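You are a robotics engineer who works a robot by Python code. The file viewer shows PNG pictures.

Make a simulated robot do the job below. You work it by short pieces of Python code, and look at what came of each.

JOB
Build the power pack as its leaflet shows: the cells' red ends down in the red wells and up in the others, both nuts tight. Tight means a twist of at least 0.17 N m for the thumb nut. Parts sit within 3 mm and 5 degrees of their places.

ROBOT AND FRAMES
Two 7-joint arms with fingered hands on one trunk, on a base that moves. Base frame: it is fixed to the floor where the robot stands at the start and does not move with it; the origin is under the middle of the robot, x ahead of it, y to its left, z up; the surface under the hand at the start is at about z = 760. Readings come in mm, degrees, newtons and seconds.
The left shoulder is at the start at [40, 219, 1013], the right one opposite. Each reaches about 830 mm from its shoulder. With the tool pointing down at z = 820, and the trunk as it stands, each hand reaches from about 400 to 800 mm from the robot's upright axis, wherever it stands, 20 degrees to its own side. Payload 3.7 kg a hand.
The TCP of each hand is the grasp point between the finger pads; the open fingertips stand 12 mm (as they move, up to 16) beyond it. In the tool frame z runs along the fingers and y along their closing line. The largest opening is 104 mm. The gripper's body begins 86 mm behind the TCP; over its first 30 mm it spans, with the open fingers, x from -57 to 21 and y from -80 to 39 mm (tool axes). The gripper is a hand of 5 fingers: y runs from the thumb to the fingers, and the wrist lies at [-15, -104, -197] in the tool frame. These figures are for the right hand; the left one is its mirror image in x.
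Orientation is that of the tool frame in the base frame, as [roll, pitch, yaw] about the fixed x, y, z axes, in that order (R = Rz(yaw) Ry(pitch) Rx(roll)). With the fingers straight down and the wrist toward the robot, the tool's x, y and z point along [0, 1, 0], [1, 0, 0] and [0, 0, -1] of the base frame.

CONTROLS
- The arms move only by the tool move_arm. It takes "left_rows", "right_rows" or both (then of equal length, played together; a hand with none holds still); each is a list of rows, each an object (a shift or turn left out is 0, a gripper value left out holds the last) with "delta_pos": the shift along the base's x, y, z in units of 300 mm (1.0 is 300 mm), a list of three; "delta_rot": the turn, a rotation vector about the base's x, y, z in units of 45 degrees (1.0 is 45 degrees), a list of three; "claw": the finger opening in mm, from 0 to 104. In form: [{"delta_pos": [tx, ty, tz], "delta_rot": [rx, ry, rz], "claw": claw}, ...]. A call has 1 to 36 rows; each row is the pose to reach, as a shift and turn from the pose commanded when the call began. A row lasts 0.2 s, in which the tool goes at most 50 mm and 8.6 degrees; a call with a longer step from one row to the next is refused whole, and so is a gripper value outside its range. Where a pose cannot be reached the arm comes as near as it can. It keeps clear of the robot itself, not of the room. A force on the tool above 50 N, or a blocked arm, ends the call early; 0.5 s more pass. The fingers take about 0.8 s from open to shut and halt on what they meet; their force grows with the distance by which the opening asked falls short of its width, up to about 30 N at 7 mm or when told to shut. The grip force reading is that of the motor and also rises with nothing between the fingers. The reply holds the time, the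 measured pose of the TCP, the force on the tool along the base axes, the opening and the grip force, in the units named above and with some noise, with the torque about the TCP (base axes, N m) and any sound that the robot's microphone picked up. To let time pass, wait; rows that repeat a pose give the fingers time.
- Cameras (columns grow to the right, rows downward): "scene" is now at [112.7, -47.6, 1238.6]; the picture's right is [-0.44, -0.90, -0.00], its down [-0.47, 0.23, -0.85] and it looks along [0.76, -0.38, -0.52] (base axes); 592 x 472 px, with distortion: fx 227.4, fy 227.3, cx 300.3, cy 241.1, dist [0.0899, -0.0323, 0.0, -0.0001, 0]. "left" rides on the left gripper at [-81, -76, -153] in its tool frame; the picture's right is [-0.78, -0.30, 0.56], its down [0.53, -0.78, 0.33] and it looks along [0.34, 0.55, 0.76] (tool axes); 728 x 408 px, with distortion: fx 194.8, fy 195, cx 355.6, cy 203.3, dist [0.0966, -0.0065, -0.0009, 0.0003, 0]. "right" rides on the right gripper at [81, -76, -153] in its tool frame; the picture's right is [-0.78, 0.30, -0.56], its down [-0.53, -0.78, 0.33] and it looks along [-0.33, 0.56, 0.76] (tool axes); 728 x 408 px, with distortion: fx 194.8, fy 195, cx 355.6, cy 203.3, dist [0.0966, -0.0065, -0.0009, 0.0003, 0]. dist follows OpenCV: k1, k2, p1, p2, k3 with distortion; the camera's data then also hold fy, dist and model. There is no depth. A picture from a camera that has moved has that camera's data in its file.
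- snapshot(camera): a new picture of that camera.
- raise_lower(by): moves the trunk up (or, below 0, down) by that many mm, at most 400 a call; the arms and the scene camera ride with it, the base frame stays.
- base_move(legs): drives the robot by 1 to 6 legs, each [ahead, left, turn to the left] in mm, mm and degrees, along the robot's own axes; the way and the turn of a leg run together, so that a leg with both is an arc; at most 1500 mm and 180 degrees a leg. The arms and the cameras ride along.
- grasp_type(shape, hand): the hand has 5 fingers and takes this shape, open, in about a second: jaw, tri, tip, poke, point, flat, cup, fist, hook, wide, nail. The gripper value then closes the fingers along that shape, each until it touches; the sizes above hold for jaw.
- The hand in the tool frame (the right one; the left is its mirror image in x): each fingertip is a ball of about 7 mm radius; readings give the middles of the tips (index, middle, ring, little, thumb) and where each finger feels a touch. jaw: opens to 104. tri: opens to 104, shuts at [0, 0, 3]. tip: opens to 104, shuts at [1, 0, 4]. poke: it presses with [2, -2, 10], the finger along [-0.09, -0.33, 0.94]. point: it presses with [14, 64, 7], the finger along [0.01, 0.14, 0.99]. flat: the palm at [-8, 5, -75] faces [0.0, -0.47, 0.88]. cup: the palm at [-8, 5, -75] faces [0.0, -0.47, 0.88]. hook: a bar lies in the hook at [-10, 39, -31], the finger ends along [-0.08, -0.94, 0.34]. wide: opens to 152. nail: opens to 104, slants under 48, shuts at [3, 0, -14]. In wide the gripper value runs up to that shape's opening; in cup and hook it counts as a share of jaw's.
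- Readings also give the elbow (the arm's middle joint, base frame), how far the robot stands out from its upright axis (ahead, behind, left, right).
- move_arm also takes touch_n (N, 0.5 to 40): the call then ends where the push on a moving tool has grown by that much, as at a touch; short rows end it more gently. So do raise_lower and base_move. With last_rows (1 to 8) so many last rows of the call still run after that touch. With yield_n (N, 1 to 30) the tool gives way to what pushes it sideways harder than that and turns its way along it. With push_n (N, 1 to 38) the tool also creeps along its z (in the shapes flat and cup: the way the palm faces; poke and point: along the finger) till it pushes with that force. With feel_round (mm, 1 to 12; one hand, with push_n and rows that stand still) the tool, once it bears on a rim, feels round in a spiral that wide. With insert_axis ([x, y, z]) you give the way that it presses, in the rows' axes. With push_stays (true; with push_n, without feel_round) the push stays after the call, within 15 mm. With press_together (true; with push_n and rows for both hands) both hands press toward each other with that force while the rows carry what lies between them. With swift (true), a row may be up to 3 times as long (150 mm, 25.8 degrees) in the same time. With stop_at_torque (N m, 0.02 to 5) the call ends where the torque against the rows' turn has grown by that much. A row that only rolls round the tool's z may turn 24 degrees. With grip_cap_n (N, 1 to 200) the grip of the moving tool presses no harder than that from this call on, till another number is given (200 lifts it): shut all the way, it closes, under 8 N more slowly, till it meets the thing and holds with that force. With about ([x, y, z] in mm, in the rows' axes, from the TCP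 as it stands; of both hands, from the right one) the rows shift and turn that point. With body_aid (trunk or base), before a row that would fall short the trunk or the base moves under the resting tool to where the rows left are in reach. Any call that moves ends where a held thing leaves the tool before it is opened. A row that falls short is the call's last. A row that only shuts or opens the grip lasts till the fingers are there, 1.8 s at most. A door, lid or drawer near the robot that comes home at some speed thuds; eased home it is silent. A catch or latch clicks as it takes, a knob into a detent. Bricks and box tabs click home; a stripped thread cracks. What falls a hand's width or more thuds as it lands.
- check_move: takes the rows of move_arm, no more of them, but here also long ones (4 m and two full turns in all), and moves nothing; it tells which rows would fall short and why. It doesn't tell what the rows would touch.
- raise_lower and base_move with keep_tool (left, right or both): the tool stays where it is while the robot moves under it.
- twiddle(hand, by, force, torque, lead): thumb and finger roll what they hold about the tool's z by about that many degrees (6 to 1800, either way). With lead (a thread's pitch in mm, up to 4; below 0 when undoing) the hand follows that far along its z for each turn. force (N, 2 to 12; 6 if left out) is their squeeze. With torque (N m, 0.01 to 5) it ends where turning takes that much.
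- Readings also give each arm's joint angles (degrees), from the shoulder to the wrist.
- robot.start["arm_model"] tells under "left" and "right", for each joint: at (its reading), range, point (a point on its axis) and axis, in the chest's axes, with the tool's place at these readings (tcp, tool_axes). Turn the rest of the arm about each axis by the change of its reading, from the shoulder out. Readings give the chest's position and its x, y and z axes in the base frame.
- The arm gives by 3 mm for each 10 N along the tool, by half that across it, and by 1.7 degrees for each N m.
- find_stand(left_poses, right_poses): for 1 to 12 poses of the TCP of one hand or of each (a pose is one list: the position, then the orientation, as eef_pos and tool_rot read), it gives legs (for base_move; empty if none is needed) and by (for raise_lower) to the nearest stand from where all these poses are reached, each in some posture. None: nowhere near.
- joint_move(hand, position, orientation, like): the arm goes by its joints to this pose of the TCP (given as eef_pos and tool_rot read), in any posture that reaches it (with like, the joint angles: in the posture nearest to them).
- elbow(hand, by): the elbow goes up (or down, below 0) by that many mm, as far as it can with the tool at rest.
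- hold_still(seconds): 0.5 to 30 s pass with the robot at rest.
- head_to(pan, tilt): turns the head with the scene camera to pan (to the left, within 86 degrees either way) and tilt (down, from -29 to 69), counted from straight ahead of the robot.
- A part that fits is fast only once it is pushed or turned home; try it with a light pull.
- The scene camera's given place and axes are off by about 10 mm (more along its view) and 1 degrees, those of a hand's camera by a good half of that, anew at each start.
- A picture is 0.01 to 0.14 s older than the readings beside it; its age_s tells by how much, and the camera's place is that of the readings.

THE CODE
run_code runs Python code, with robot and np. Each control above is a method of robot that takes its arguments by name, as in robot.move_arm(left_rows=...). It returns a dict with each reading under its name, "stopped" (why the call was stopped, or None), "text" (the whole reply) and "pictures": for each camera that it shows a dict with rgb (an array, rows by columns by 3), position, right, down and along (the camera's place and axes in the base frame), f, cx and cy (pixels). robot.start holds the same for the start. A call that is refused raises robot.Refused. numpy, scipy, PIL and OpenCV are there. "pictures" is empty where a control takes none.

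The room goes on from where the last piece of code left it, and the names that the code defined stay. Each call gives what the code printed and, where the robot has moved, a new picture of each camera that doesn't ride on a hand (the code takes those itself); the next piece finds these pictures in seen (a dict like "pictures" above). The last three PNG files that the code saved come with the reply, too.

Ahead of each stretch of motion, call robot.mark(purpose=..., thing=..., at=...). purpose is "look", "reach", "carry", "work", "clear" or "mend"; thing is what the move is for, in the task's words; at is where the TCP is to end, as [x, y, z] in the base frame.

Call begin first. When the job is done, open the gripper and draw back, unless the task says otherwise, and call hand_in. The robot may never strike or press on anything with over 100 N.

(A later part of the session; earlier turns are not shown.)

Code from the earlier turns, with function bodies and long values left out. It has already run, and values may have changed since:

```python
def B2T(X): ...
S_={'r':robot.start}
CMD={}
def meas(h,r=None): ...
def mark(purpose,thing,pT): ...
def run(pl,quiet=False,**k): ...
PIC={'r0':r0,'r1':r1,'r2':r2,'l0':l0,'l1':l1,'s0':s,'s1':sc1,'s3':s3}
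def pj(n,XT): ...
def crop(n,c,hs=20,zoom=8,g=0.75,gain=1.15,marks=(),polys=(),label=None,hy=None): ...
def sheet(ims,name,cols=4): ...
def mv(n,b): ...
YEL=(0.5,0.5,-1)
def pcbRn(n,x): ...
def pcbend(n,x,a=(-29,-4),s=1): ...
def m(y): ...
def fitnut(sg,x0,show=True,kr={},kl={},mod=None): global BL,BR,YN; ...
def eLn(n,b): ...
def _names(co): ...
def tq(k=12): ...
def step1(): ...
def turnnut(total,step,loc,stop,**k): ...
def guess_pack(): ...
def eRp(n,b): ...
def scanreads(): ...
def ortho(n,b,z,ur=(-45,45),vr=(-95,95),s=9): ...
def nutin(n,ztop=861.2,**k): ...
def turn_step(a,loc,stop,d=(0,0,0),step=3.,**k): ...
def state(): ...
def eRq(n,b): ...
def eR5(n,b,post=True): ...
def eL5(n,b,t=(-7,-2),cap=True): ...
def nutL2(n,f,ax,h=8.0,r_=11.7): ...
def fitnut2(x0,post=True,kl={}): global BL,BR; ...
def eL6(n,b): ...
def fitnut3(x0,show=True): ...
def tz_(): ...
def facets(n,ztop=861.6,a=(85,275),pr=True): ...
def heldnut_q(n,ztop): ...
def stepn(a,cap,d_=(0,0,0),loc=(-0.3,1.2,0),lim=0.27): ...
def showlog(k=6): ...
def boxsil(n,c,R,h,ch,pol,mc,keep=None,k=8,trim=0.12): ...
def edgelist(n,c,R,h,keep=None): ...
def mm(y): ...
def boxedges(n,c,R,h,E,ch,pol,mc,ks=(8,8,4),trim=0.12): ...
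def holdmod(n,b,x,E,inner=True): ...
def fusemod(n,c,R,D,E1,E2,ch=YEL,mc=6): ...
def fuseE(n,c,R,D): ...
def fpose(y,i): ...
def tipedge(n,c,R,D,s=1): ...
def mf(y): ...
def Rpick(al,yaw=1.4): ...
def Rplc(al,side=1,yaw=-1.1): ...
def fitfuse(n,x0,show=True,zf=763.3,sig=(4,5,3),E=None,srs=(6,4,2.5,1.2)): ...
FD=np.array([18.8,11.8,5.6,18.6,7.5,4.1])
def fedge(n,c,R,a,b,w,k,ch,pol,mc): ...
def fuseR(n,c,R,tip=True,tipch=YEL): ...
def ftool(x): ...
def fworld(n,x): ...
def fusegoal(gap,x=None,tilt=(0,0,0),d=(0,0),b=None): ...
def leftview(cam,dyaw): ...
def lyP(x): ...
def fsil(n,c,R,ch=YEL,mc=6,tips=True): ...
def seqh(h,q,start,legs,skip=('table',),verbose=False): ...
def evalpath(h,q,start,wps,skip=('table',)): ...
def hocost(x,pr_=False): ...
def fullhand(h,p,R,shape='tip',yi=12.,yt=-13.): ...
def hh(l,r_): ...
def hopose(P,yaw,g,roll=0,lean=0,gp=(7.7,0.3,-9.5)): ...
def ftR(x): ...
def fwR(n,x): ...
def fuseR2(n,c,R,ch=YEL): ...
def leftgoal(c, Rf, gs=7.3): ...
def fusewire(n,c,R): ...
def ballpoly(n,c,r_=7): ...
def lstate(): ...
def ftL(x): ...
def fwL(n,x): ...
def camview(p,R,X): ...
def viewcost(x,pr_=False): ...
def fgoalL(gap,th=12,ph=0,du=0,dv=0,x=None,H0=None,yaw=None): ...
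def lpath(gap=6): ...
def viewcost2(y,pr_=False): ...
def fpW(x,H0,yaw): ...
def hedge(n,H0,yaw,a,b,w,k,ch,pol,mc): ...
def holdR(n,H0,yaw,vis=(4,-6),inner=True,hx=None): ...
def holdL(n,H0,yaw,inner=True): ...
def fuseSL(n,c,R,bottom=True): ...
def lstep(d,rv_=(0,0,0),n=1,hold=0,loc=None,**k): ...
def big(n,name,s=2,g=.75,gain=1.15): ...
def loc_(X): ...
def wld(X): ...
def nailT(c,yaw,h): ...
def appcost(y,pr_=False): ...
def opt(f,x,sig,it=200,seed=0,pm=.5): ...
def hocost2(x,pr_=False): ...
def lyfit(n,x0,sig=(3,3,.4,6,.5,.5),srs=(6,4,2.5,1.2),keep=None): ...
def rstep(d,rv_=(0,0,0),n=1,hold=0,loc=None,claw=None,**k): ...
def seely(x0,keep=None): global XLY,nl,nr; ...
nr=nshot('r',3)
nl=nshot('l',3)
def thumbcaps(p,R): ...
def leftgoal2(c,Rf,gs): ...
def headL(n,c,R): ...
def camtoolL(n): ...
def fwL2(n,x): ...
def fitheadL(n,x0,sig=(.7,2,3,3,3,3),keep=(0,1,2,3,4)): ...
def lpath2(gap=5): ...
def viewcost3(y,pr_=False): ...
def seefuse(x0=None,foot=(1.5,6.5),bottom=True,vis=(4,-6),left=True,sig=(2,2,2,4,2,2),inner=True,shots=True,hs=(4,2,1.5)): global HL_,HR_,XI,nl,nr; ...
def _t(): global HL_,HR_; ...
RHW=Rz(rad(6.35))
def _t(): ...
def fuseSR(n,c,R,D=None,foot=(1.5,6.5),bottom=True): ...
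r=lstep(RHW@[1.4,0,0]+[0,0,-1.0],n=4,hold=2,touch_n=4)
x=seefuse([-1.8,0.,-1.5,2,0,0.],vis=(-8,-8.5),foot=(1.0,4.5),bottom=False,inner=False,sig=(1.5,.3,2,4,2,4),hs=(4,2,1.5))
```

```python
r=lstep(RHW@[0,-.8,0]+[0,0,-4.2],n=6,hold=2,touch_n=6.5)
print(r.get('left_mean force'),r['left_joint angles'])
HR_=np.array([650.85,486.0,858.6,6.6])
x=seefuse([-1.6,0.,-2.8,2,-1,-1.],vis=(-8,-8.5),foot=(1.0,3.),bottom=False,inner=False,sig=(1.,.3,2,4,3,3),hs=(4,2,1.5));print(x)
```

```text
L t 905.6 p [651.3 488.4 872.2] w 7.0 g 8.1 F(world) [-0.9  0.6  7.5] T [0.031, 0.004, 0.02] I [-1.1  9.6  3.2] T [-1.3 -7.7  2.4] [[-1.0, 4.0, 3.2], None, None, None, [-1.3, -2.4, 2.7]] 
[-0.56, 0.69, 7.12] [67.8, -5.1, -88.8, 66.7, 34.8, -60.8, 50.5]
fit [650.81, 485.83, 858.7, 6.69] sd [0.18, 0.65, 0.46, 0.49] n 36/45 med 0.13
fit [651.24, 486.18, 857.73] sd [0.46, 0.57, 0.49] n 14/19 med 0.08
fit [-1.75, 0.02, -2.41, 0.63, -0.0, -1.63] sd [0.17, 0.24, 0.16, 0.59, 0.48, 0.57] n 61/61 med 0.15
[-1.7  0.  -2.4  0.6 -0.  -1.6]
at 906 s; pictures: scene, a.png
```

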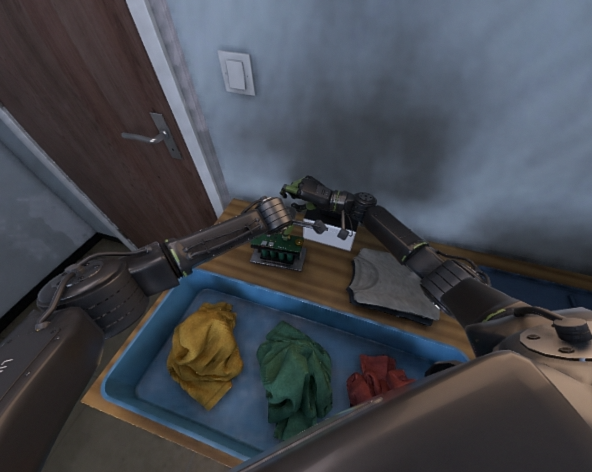

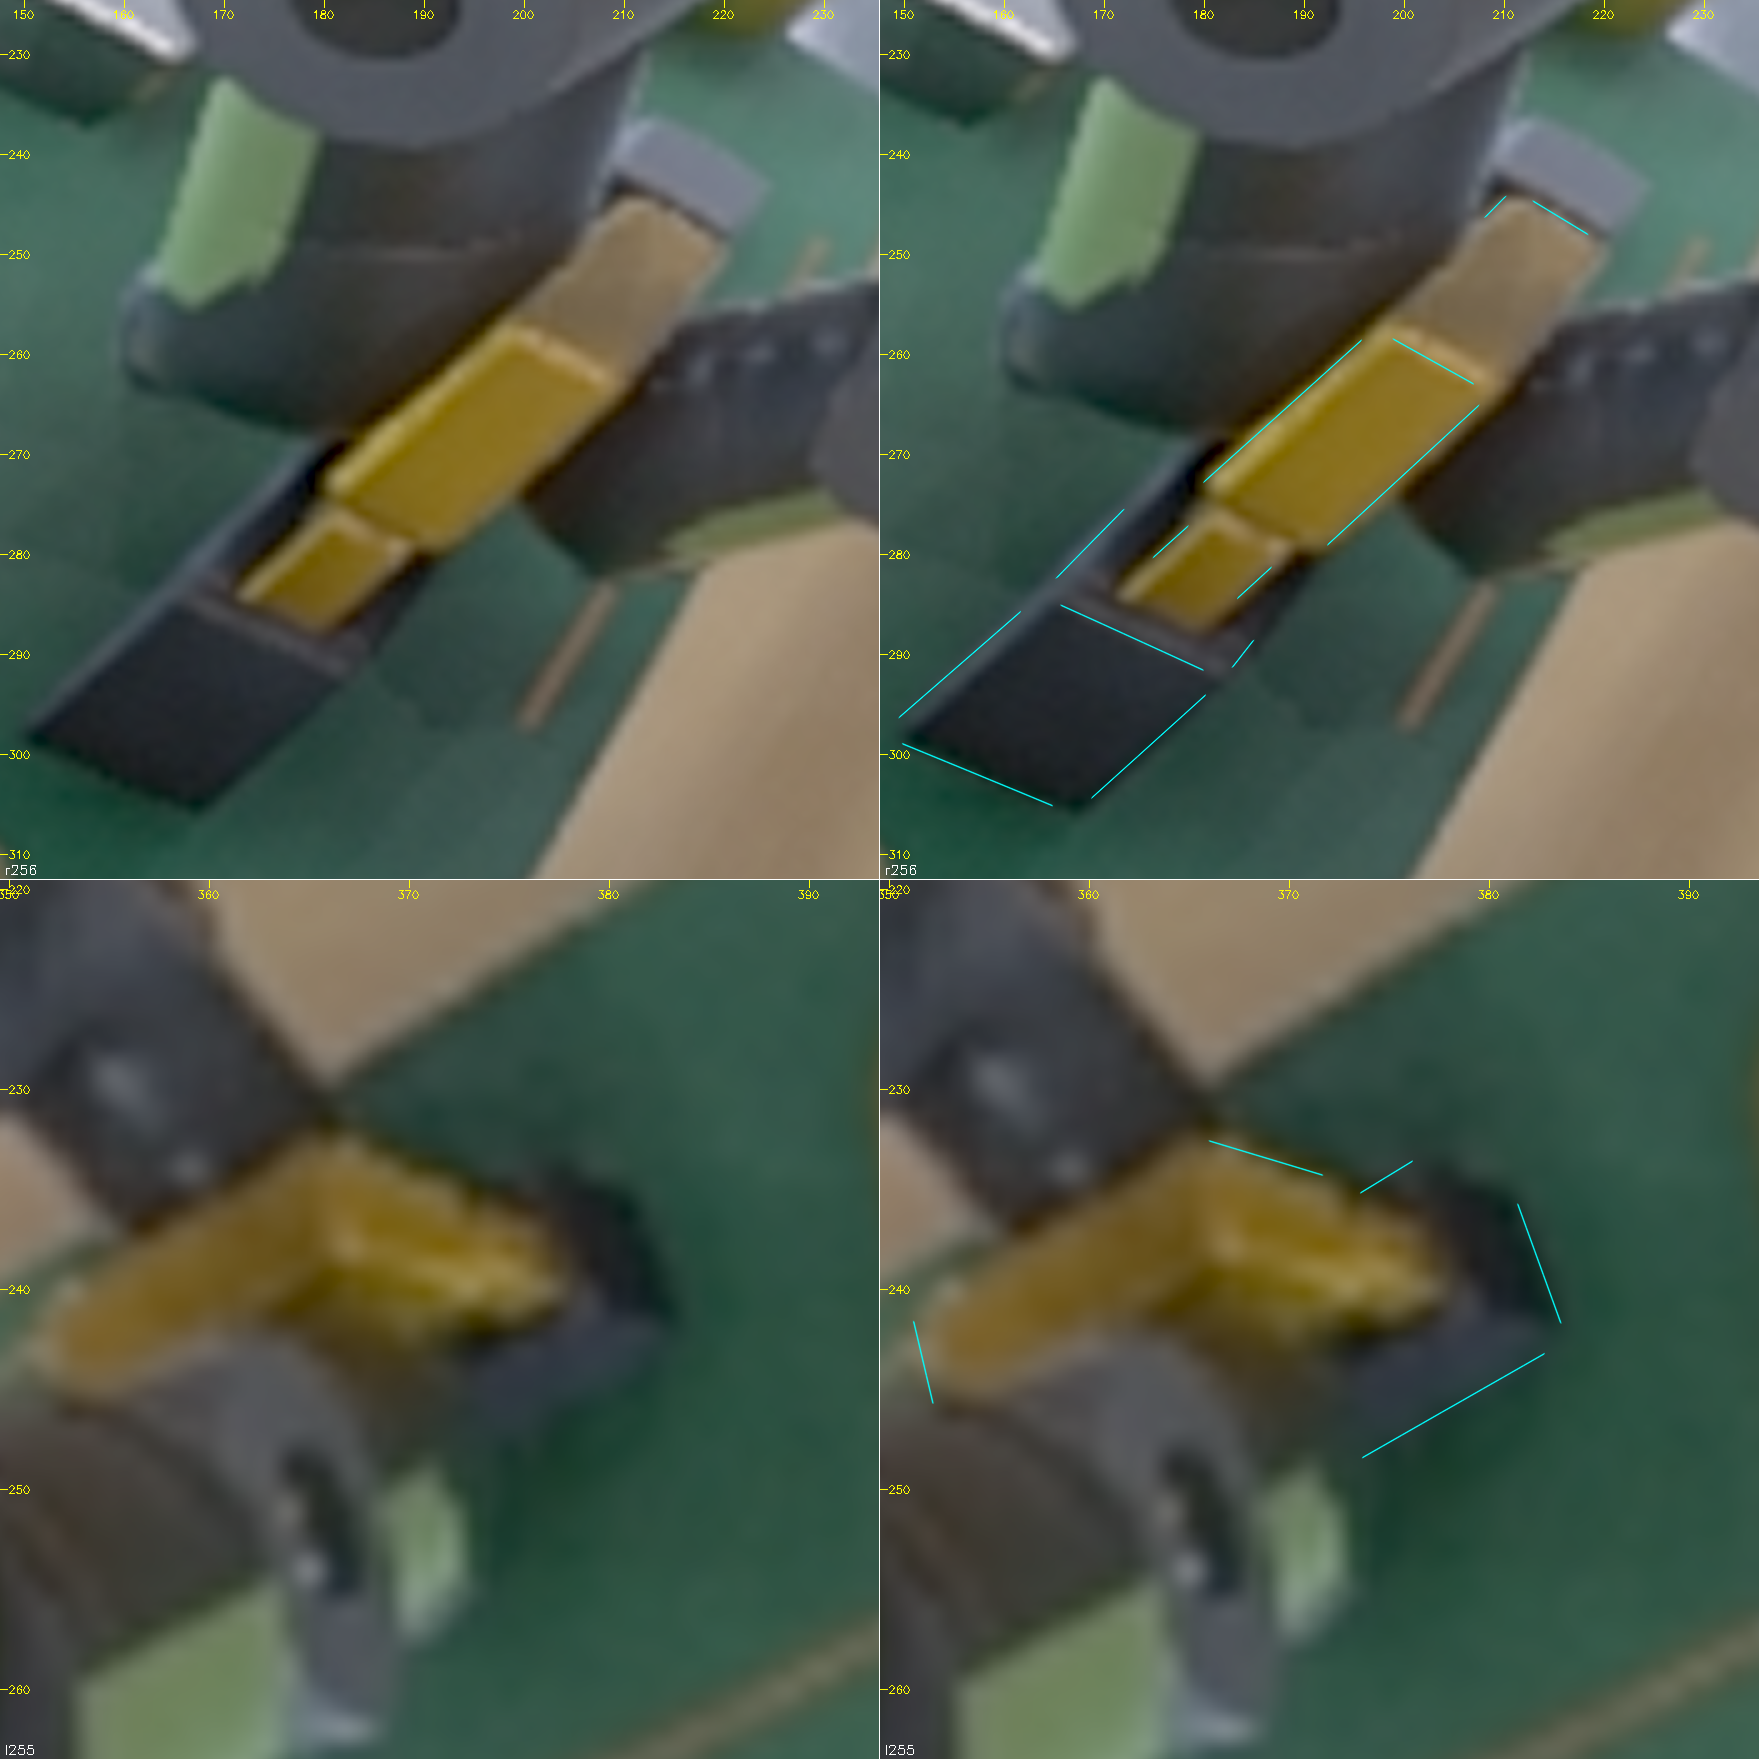

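```python
r=lstep(RHW@[-.15,0,0]+[0,0,-3.2],n=4,hold=2,touch_n=4)
print(r.get('left_mean force'),r['left_joint angles'],r.get('sound'))
HR_=np.array([650.85,486.0,858.6,6.6])
x=seefuse([-1.7,0.,-5,.5,0,-1.5],vis=(-8,-8.5),foot=None,bottom=False,inner=False,sig=(.6,.3,2,3,2,3),hs=(4,2,1.5));print(x)
```

```text
L t 907.0 p [650.5 487.8 870.1] w 8.3 g 8.9 F(world) [-2.7 -0.4  8.4] T [0.014, 0.017, 0.01] I [-0.6  8.7  3.1] T [-1.6 -7.1  2.5] [[-1.7, 4.9, 1.7], None, None, None, [-1.7, -1.7, 3.2]] 
[-1.67, 0.96, 8.98] [67.6, -5.2, -88.9, 66.4, 34.5, -60.5, 50.6] None
fit [650.93, 485.93, 858.65, 6.66] sd [0.17, 0.65, 0.46, 0.49] n 34/45 med 0.1
fit [651.07, 486.6, 857.75] sd [0.55, 0.55, 0.49] n 13/19 med 0.12
fit [-1.77, 0.14, -3.48, -2.62, 0.83, -1.41] sd [0.3, 0.26, 0.18, 1.01, 0.5, 0.64] n 47/47 med 0.29
[-1.8  0.1 -3.5 -2.6  0.8 -1.4]
at 907 s; pictures: scene, a.png
```

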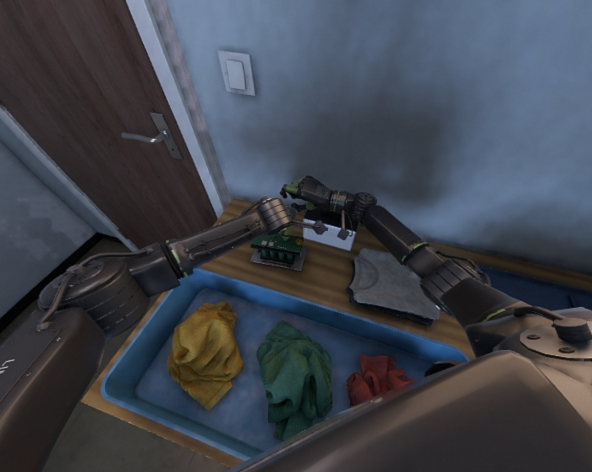

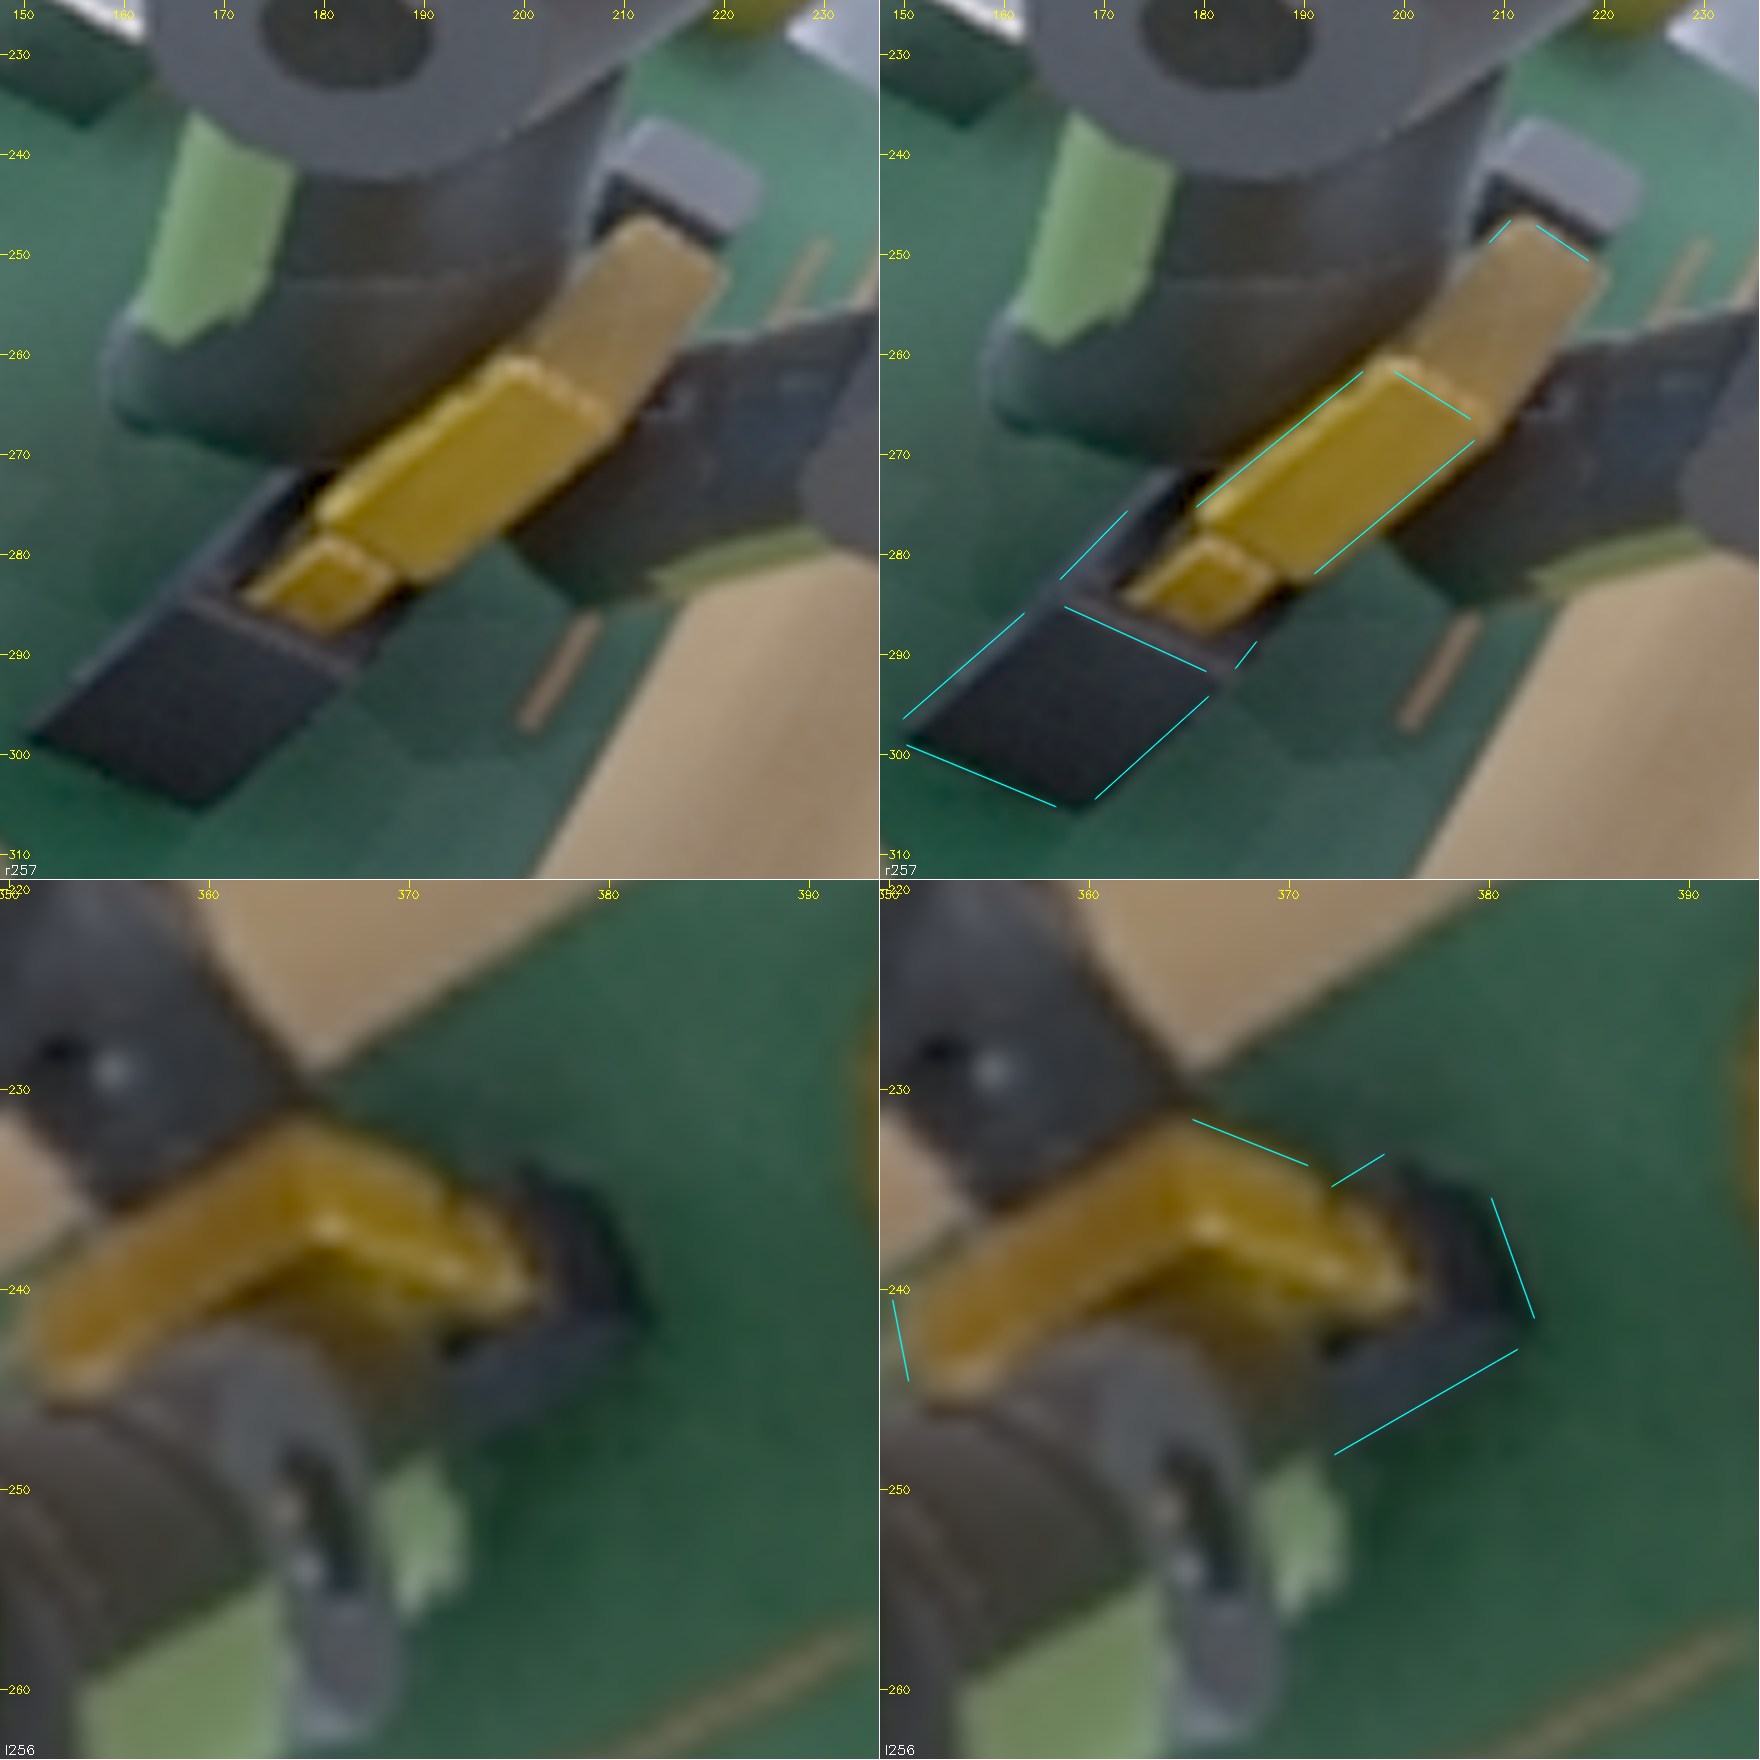

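```python
def _t():
    p,R=CMD['left'];a=p+RHW@[-.6,0,0]+[0,0,2.8]
    mark('work','press the fuse home',a+[0,0,16])
    ps=[(p+(a-p)*.5,R,None),(a,R,None),(a,R,17.)]
    ps+=[(a+[0,0,z],R,17.) for z in (3,9,15,17)]
    r=run({'left':ps},quiet=True);lstate()
    r=run({'left':[(a+[0,0,17],R,0.)]},quiet=True,grip_cap_n=8);lstate()
_t()
HR_=np.array([650.85,486.0,858.6,6.6])
x=seefuse([-1.7,0.,-3.5,0,0,-1.5],vis=(-8,-8.5),foot=None,bottom=False,inner=False,left=False,sig=(.6,.3,2,3,2,3),hs=(4,2,1.5));print(x)
sheet([crop(nr,(196,255),60,8,g=.6,gain=1.3),crop(nl,(372,244),30,16,g=.6,gain=1.3)],'b.png',2)
```

```text
L t 909.5 p [650.  487.1 884.8] w 16.7 g 0.0 F(world) [ 0.  -1.4  0.8] T [0.027, -0.01, 0.0] I [ 0.1 15.   4.1] T [  0.5 -15.9   3.1] None 
L t 910.6 p [650.1 486.7 885.3] w 0.1 g 8.6 F(world) [-0.2  1.   0.6] T [0.018, 0.008, 0.02] I [-2.9  1.8  3.3] T [-0.4 -8.2  3.6] None 
fit [650.85, 485.75, 858.72, 6.75] sd [0.14, 0.64, 0.45, 0.48] n 44/45 med 0.19
fit [651.19, 486.26, 857.73] sd [0.41, 0.54, 0.49] n 17/19 med 0.08
fit [-1.79, -0.05, -3.18, 3.57, 0.41, -1.73] sd [0.4, 0.3, 0.67, 0.94, 1.85, 2.23] n 26/37 med 0.09
[-1.8 -0.  -3.2  3.6  0.4 -1.7]
at 911 s; pictures: scene, a.png, b.png
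```

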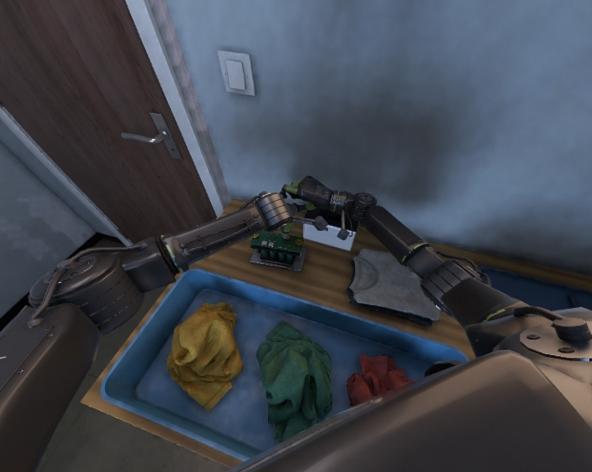

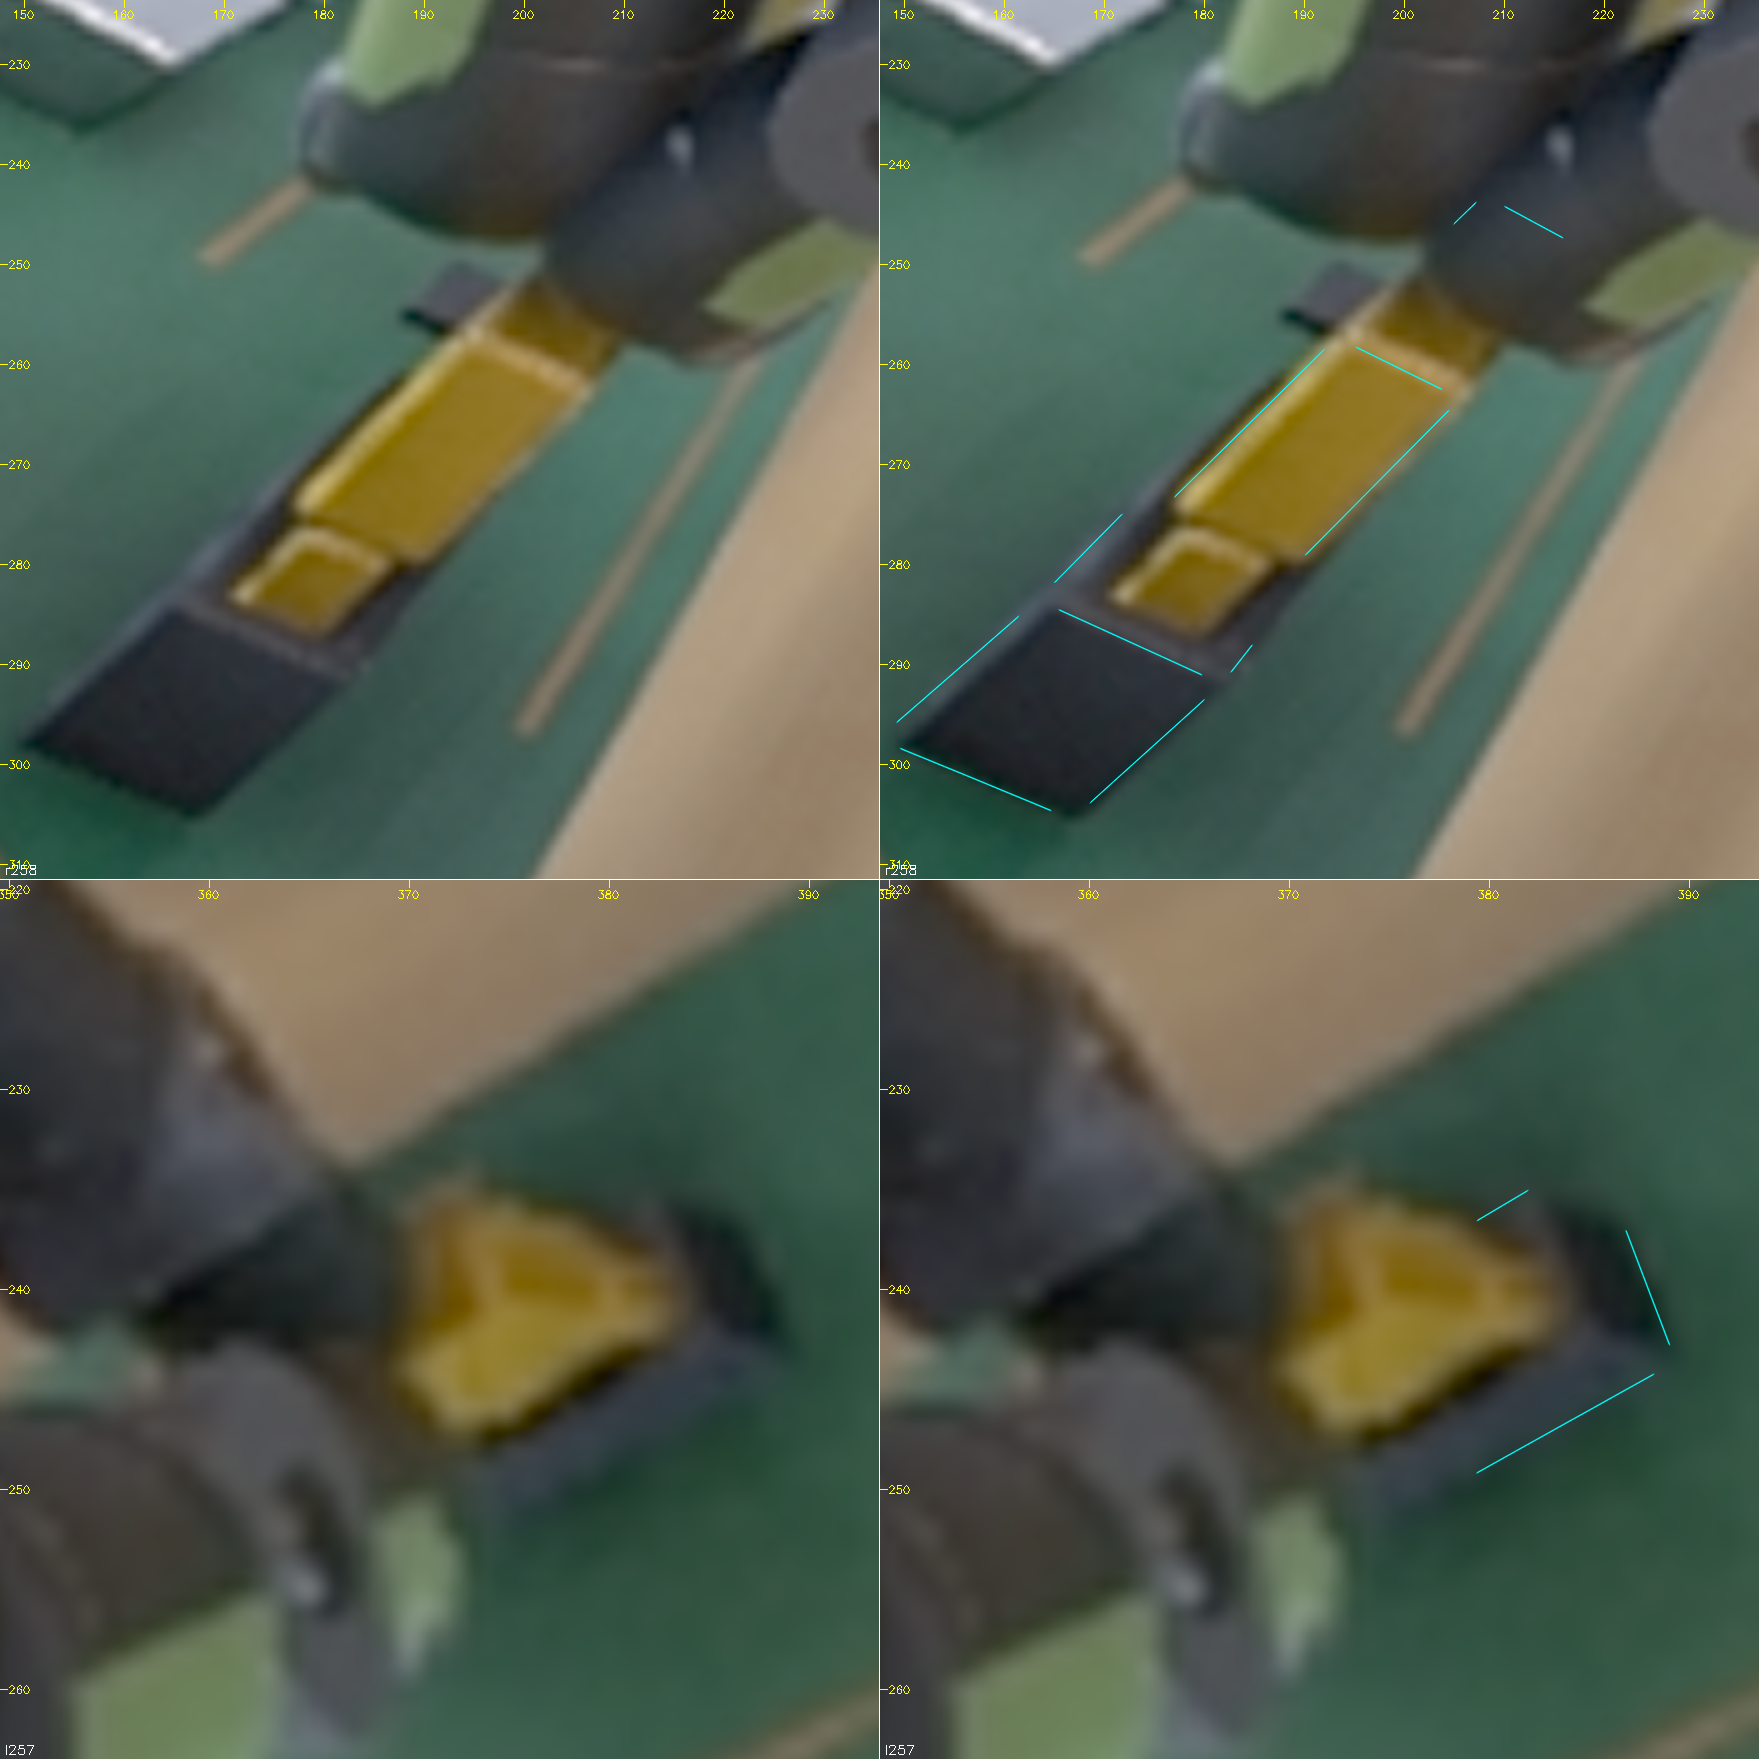

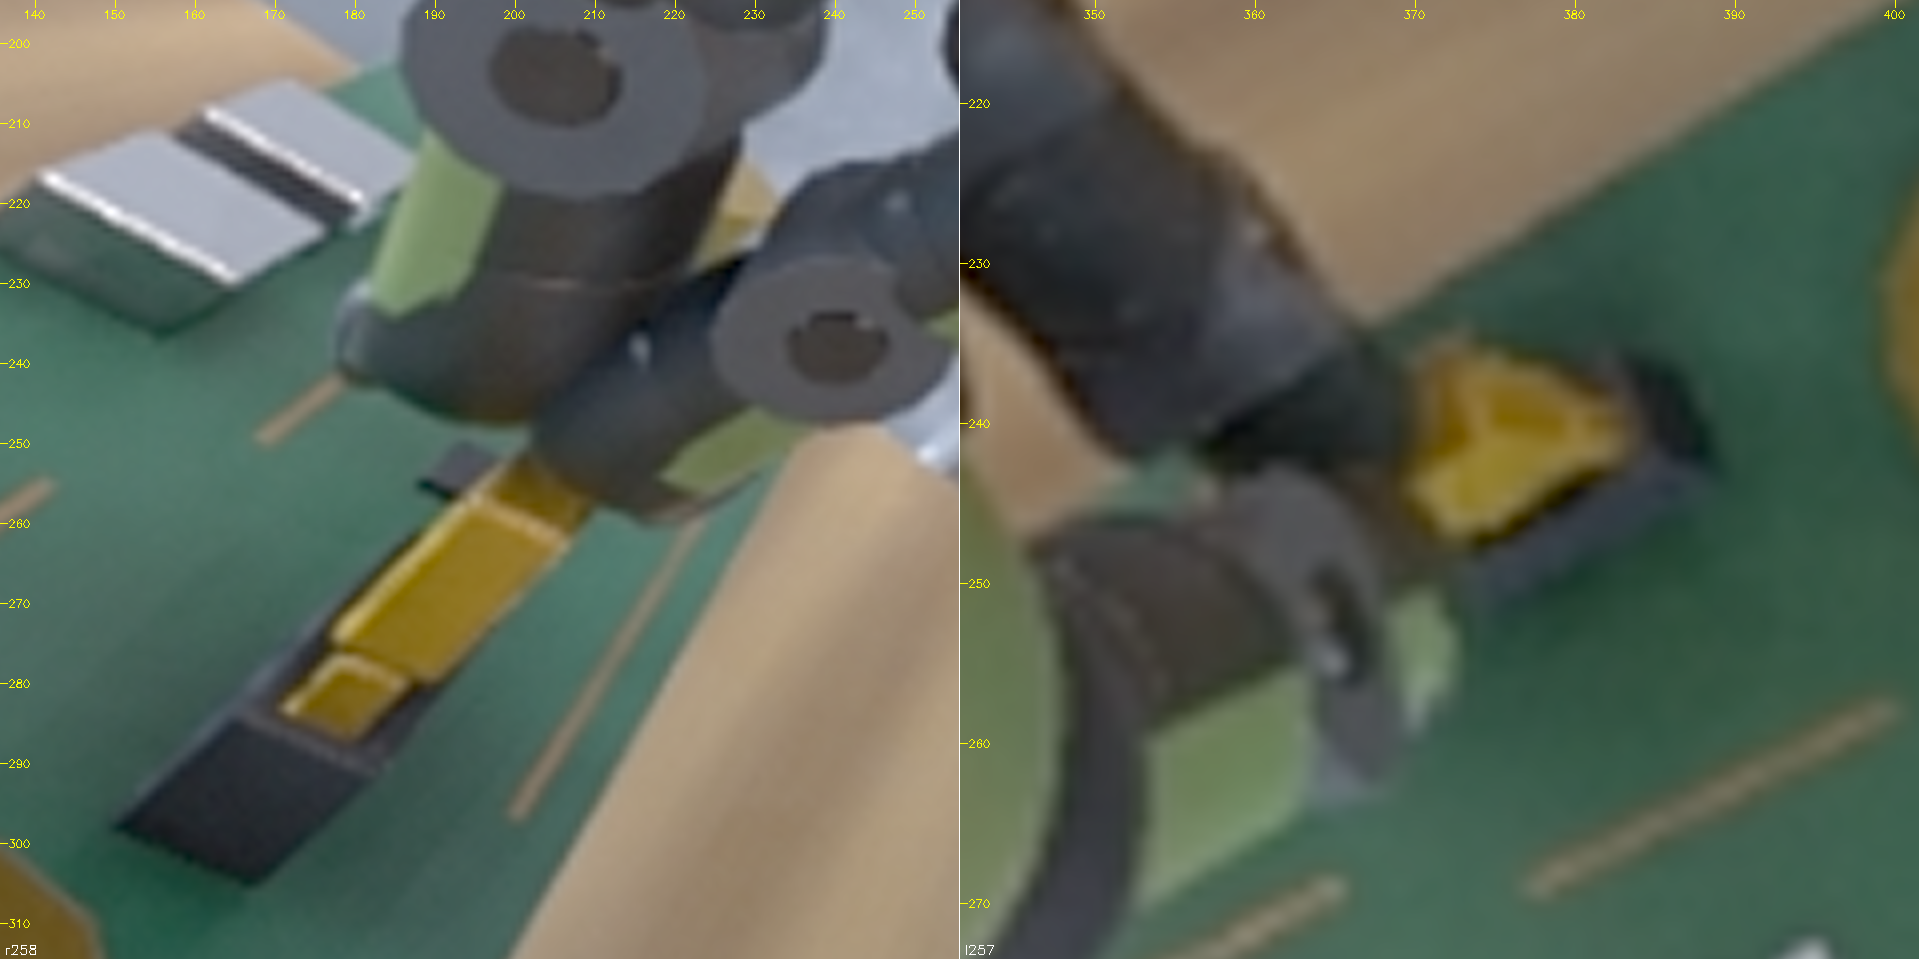

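```python
def _t():
    p,R=meas('left');ft=np.array(S_['r']['left_fingertips'])
    print('R',R.round(3))
    hc=HL_+[0,0,16.1];print('head top centre in tool',R.T@(hc-p))
    off=HR_[:3]-HL_
    pol=[]
    for b in (ft[0],ft[4]):
        c=p+R@b+off;print('ball rel holder',RHW.T@(c-HR_[:3]))
        cam=np.array(B2T(*PIC[nr]['position'])) if 'B2T' in globals() else None
        d=c-np.array([668,400,942.]);d/=np.linalg.norm(d);e1=np.cross(d,[0,0,1]);e1/=np.linalg.norm(e1);e2=np.cross(d,e1)
        pol.append(pj(nr,np.array([c+7*(np.cos(t)*e1+np.sin(t)*e2) for t in np.linspace(0,6.3,30)])))
    polL=[]
    for b in (ft[0],ft[4]):
        c=p+R@b;d=c-(p+R@[-81,-76,-153]);d/=np.linalg.norm(d);e1=np.cross(d,[0,0,1]);e1/=np.linalg.norm(e1);e2=np.cross(d,e1)
        polL.append(pj(nl,np.array([c+7*(np.cos(t)*e1+np.sin(t)*e2) for t in np.linspace(0,6.3,30)])))
    sheet([crop(nr,(200,250),40,12,g=.55,gain=1.35,polys=pol),crop(nl,(368,242),20,24,g=.55,gain=1.35,polys=polL)],'a.png',2)
_t()
```

```text
R [[-0.2  1.   0. ]
 [ 1.   0.2  0.1]
 [ 0.1  0.  -1. ]]
head top centre in tool [-1.8  0.7 11.4]
ball rel holder [ 1.  -1.9 24. ]
Traceback (most recent call last):
  File "code593", line 17, in <module>
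    _t()
    ~~^^
  File "code593", line 9, in _t
    cam=np.array(B2T(*PIC[nr]['position'])) if 'B2T' in globals() else None
                 ~~~^^^^^^^^^^^^^^^^^^^^^^
TypeError: B2T() takes 1 positional argument but 3 were given
at 911 s; pictures: none, as the robot has not moved
```

```python
def _t():
    p,R=meas('left');ft=np.array(S_['r']['left_fingertips'])
    off=HR_[:3]-HL_
    pol=[];cam=np.array(B2T(PIC[nr]['position']));print(cam)
    for b in (ft[0],ft[4]):
        c=p+R@b+off;print('ball rel holder',RHW.T@(c-HR_[:3]))
        d=c-cam;d/=np.linalg.norm(d);e1=np.cross(d,[0,0,1]);e1/=np.linalg.norm(e1);e2=np.cross(d,e1)
        pol.append(pj(nr,np.array([c+7*(np.cos(t)*e1+np.sin(t)*e2) for t in np.linspace(0,6.3,30)])))
    polL=[]
    for b in (ft[0],ft[4]):
        c=p+R@b;d=c-(p+R@[-81,-76,-153]);d/=np.linalg.norm(d);e1=np.cross(d,[0,0,1]);e1/=np.linalg.norm(e1);e2=np.cross(d,e1)
        polL.append(pj(nl,np.array([c+7*(np.cos(t)*e1+np.sin(t)*e2) for t in np.linspace(0,6.3,30)])))
    sheet([crop(nr,(200,250),40,12,g=.55,gain=1.35,polys=pol),crop(nl,(368,242),20,24,g=.55,gain=1.35,polys=polL)],'a.png',2)
_t()
```

```text
[653.2 340.  942.1]
ball rel holder [ 1.  -1.9 24. ]
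ball rel holder [-9.1  0.1 23.7]
at 911 s; pictures: a.png
```

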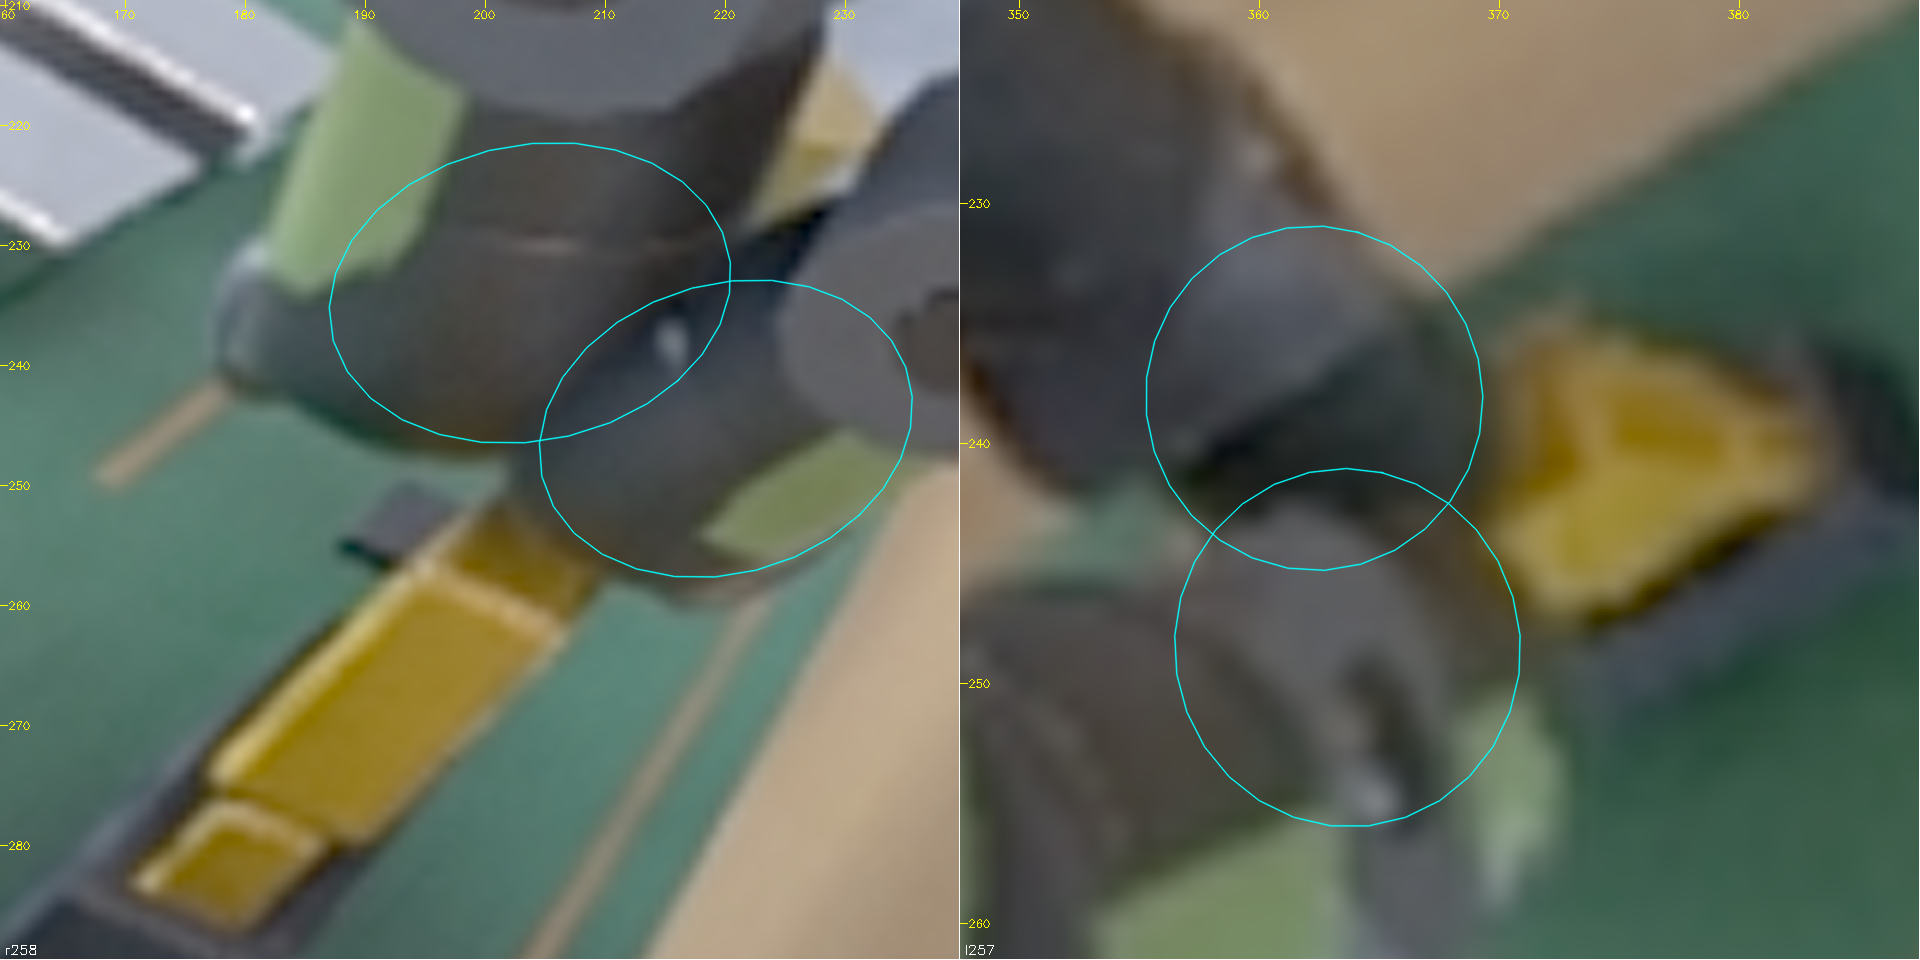

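```python
def _t():
    p,R=CMD['left'];a=p+RHW@[4.2,.8,0]
    mark('work','press the fuse home',a-[0,0,7])
    ps=[(p+RHW@[1.5,.3,0]+[0,0,1.2],R,None),(a+[0,0,.8],R,None)]+[(a-[0,0,z],R,None) for z in (.5,2,3.5,5,6.5,8,8,8)]
    r=run({'left':ps},quiet=True,touch_n=10);lstate();print(r.get('left_mean force'),r.get('sound'))
_t()
def lookf(z0=-5):
    global HR_
    HR_=np.array([650.85,486.0,858.6,6.6])
    x=seefuse([-1.7,0.,z0,0,0,-1.5],vis=(-8,-8.5),foot=None,bottom=False,inner=False,left=False,sig=(.5,.2,2,3,1,1),hs=(4,2,1.5));print(x)
lookf()
```

```text
L t 913.3 p [655.5 487.7 884. ] w 0.1 g 5.2 F(world) [-0.2  0.8  9.7] T [0.006, 0.036, -0.01] I [-3.1  4.5  3.1] T [ 3.3 -4.8  2.8] [None, None, None, None, [1.5, -3.1, 7.3]] 
[0.21, 0.77, 9.27] None
fit [650.87, 485.63, 858.71, 6.72] sd [0.14, 0.64, 0.45, 0.48] n 44/45 med 0.15
fit [651.08, 485.96, 857.71] sd [0.39, 0.6, 0.49] n 17/19 med 0.07
fit [-1.84, -0.01, -8.26, 1.29, -0.19, -2.5] sd [0.41, 0.2, 0.2, 1.31, 0.71, 0.5] n 20/37 med 0.1
[-1.8 -0.  -8.3  1.3 -0.2 -2.5]
at 913 s; pictures: scene, a.png
```

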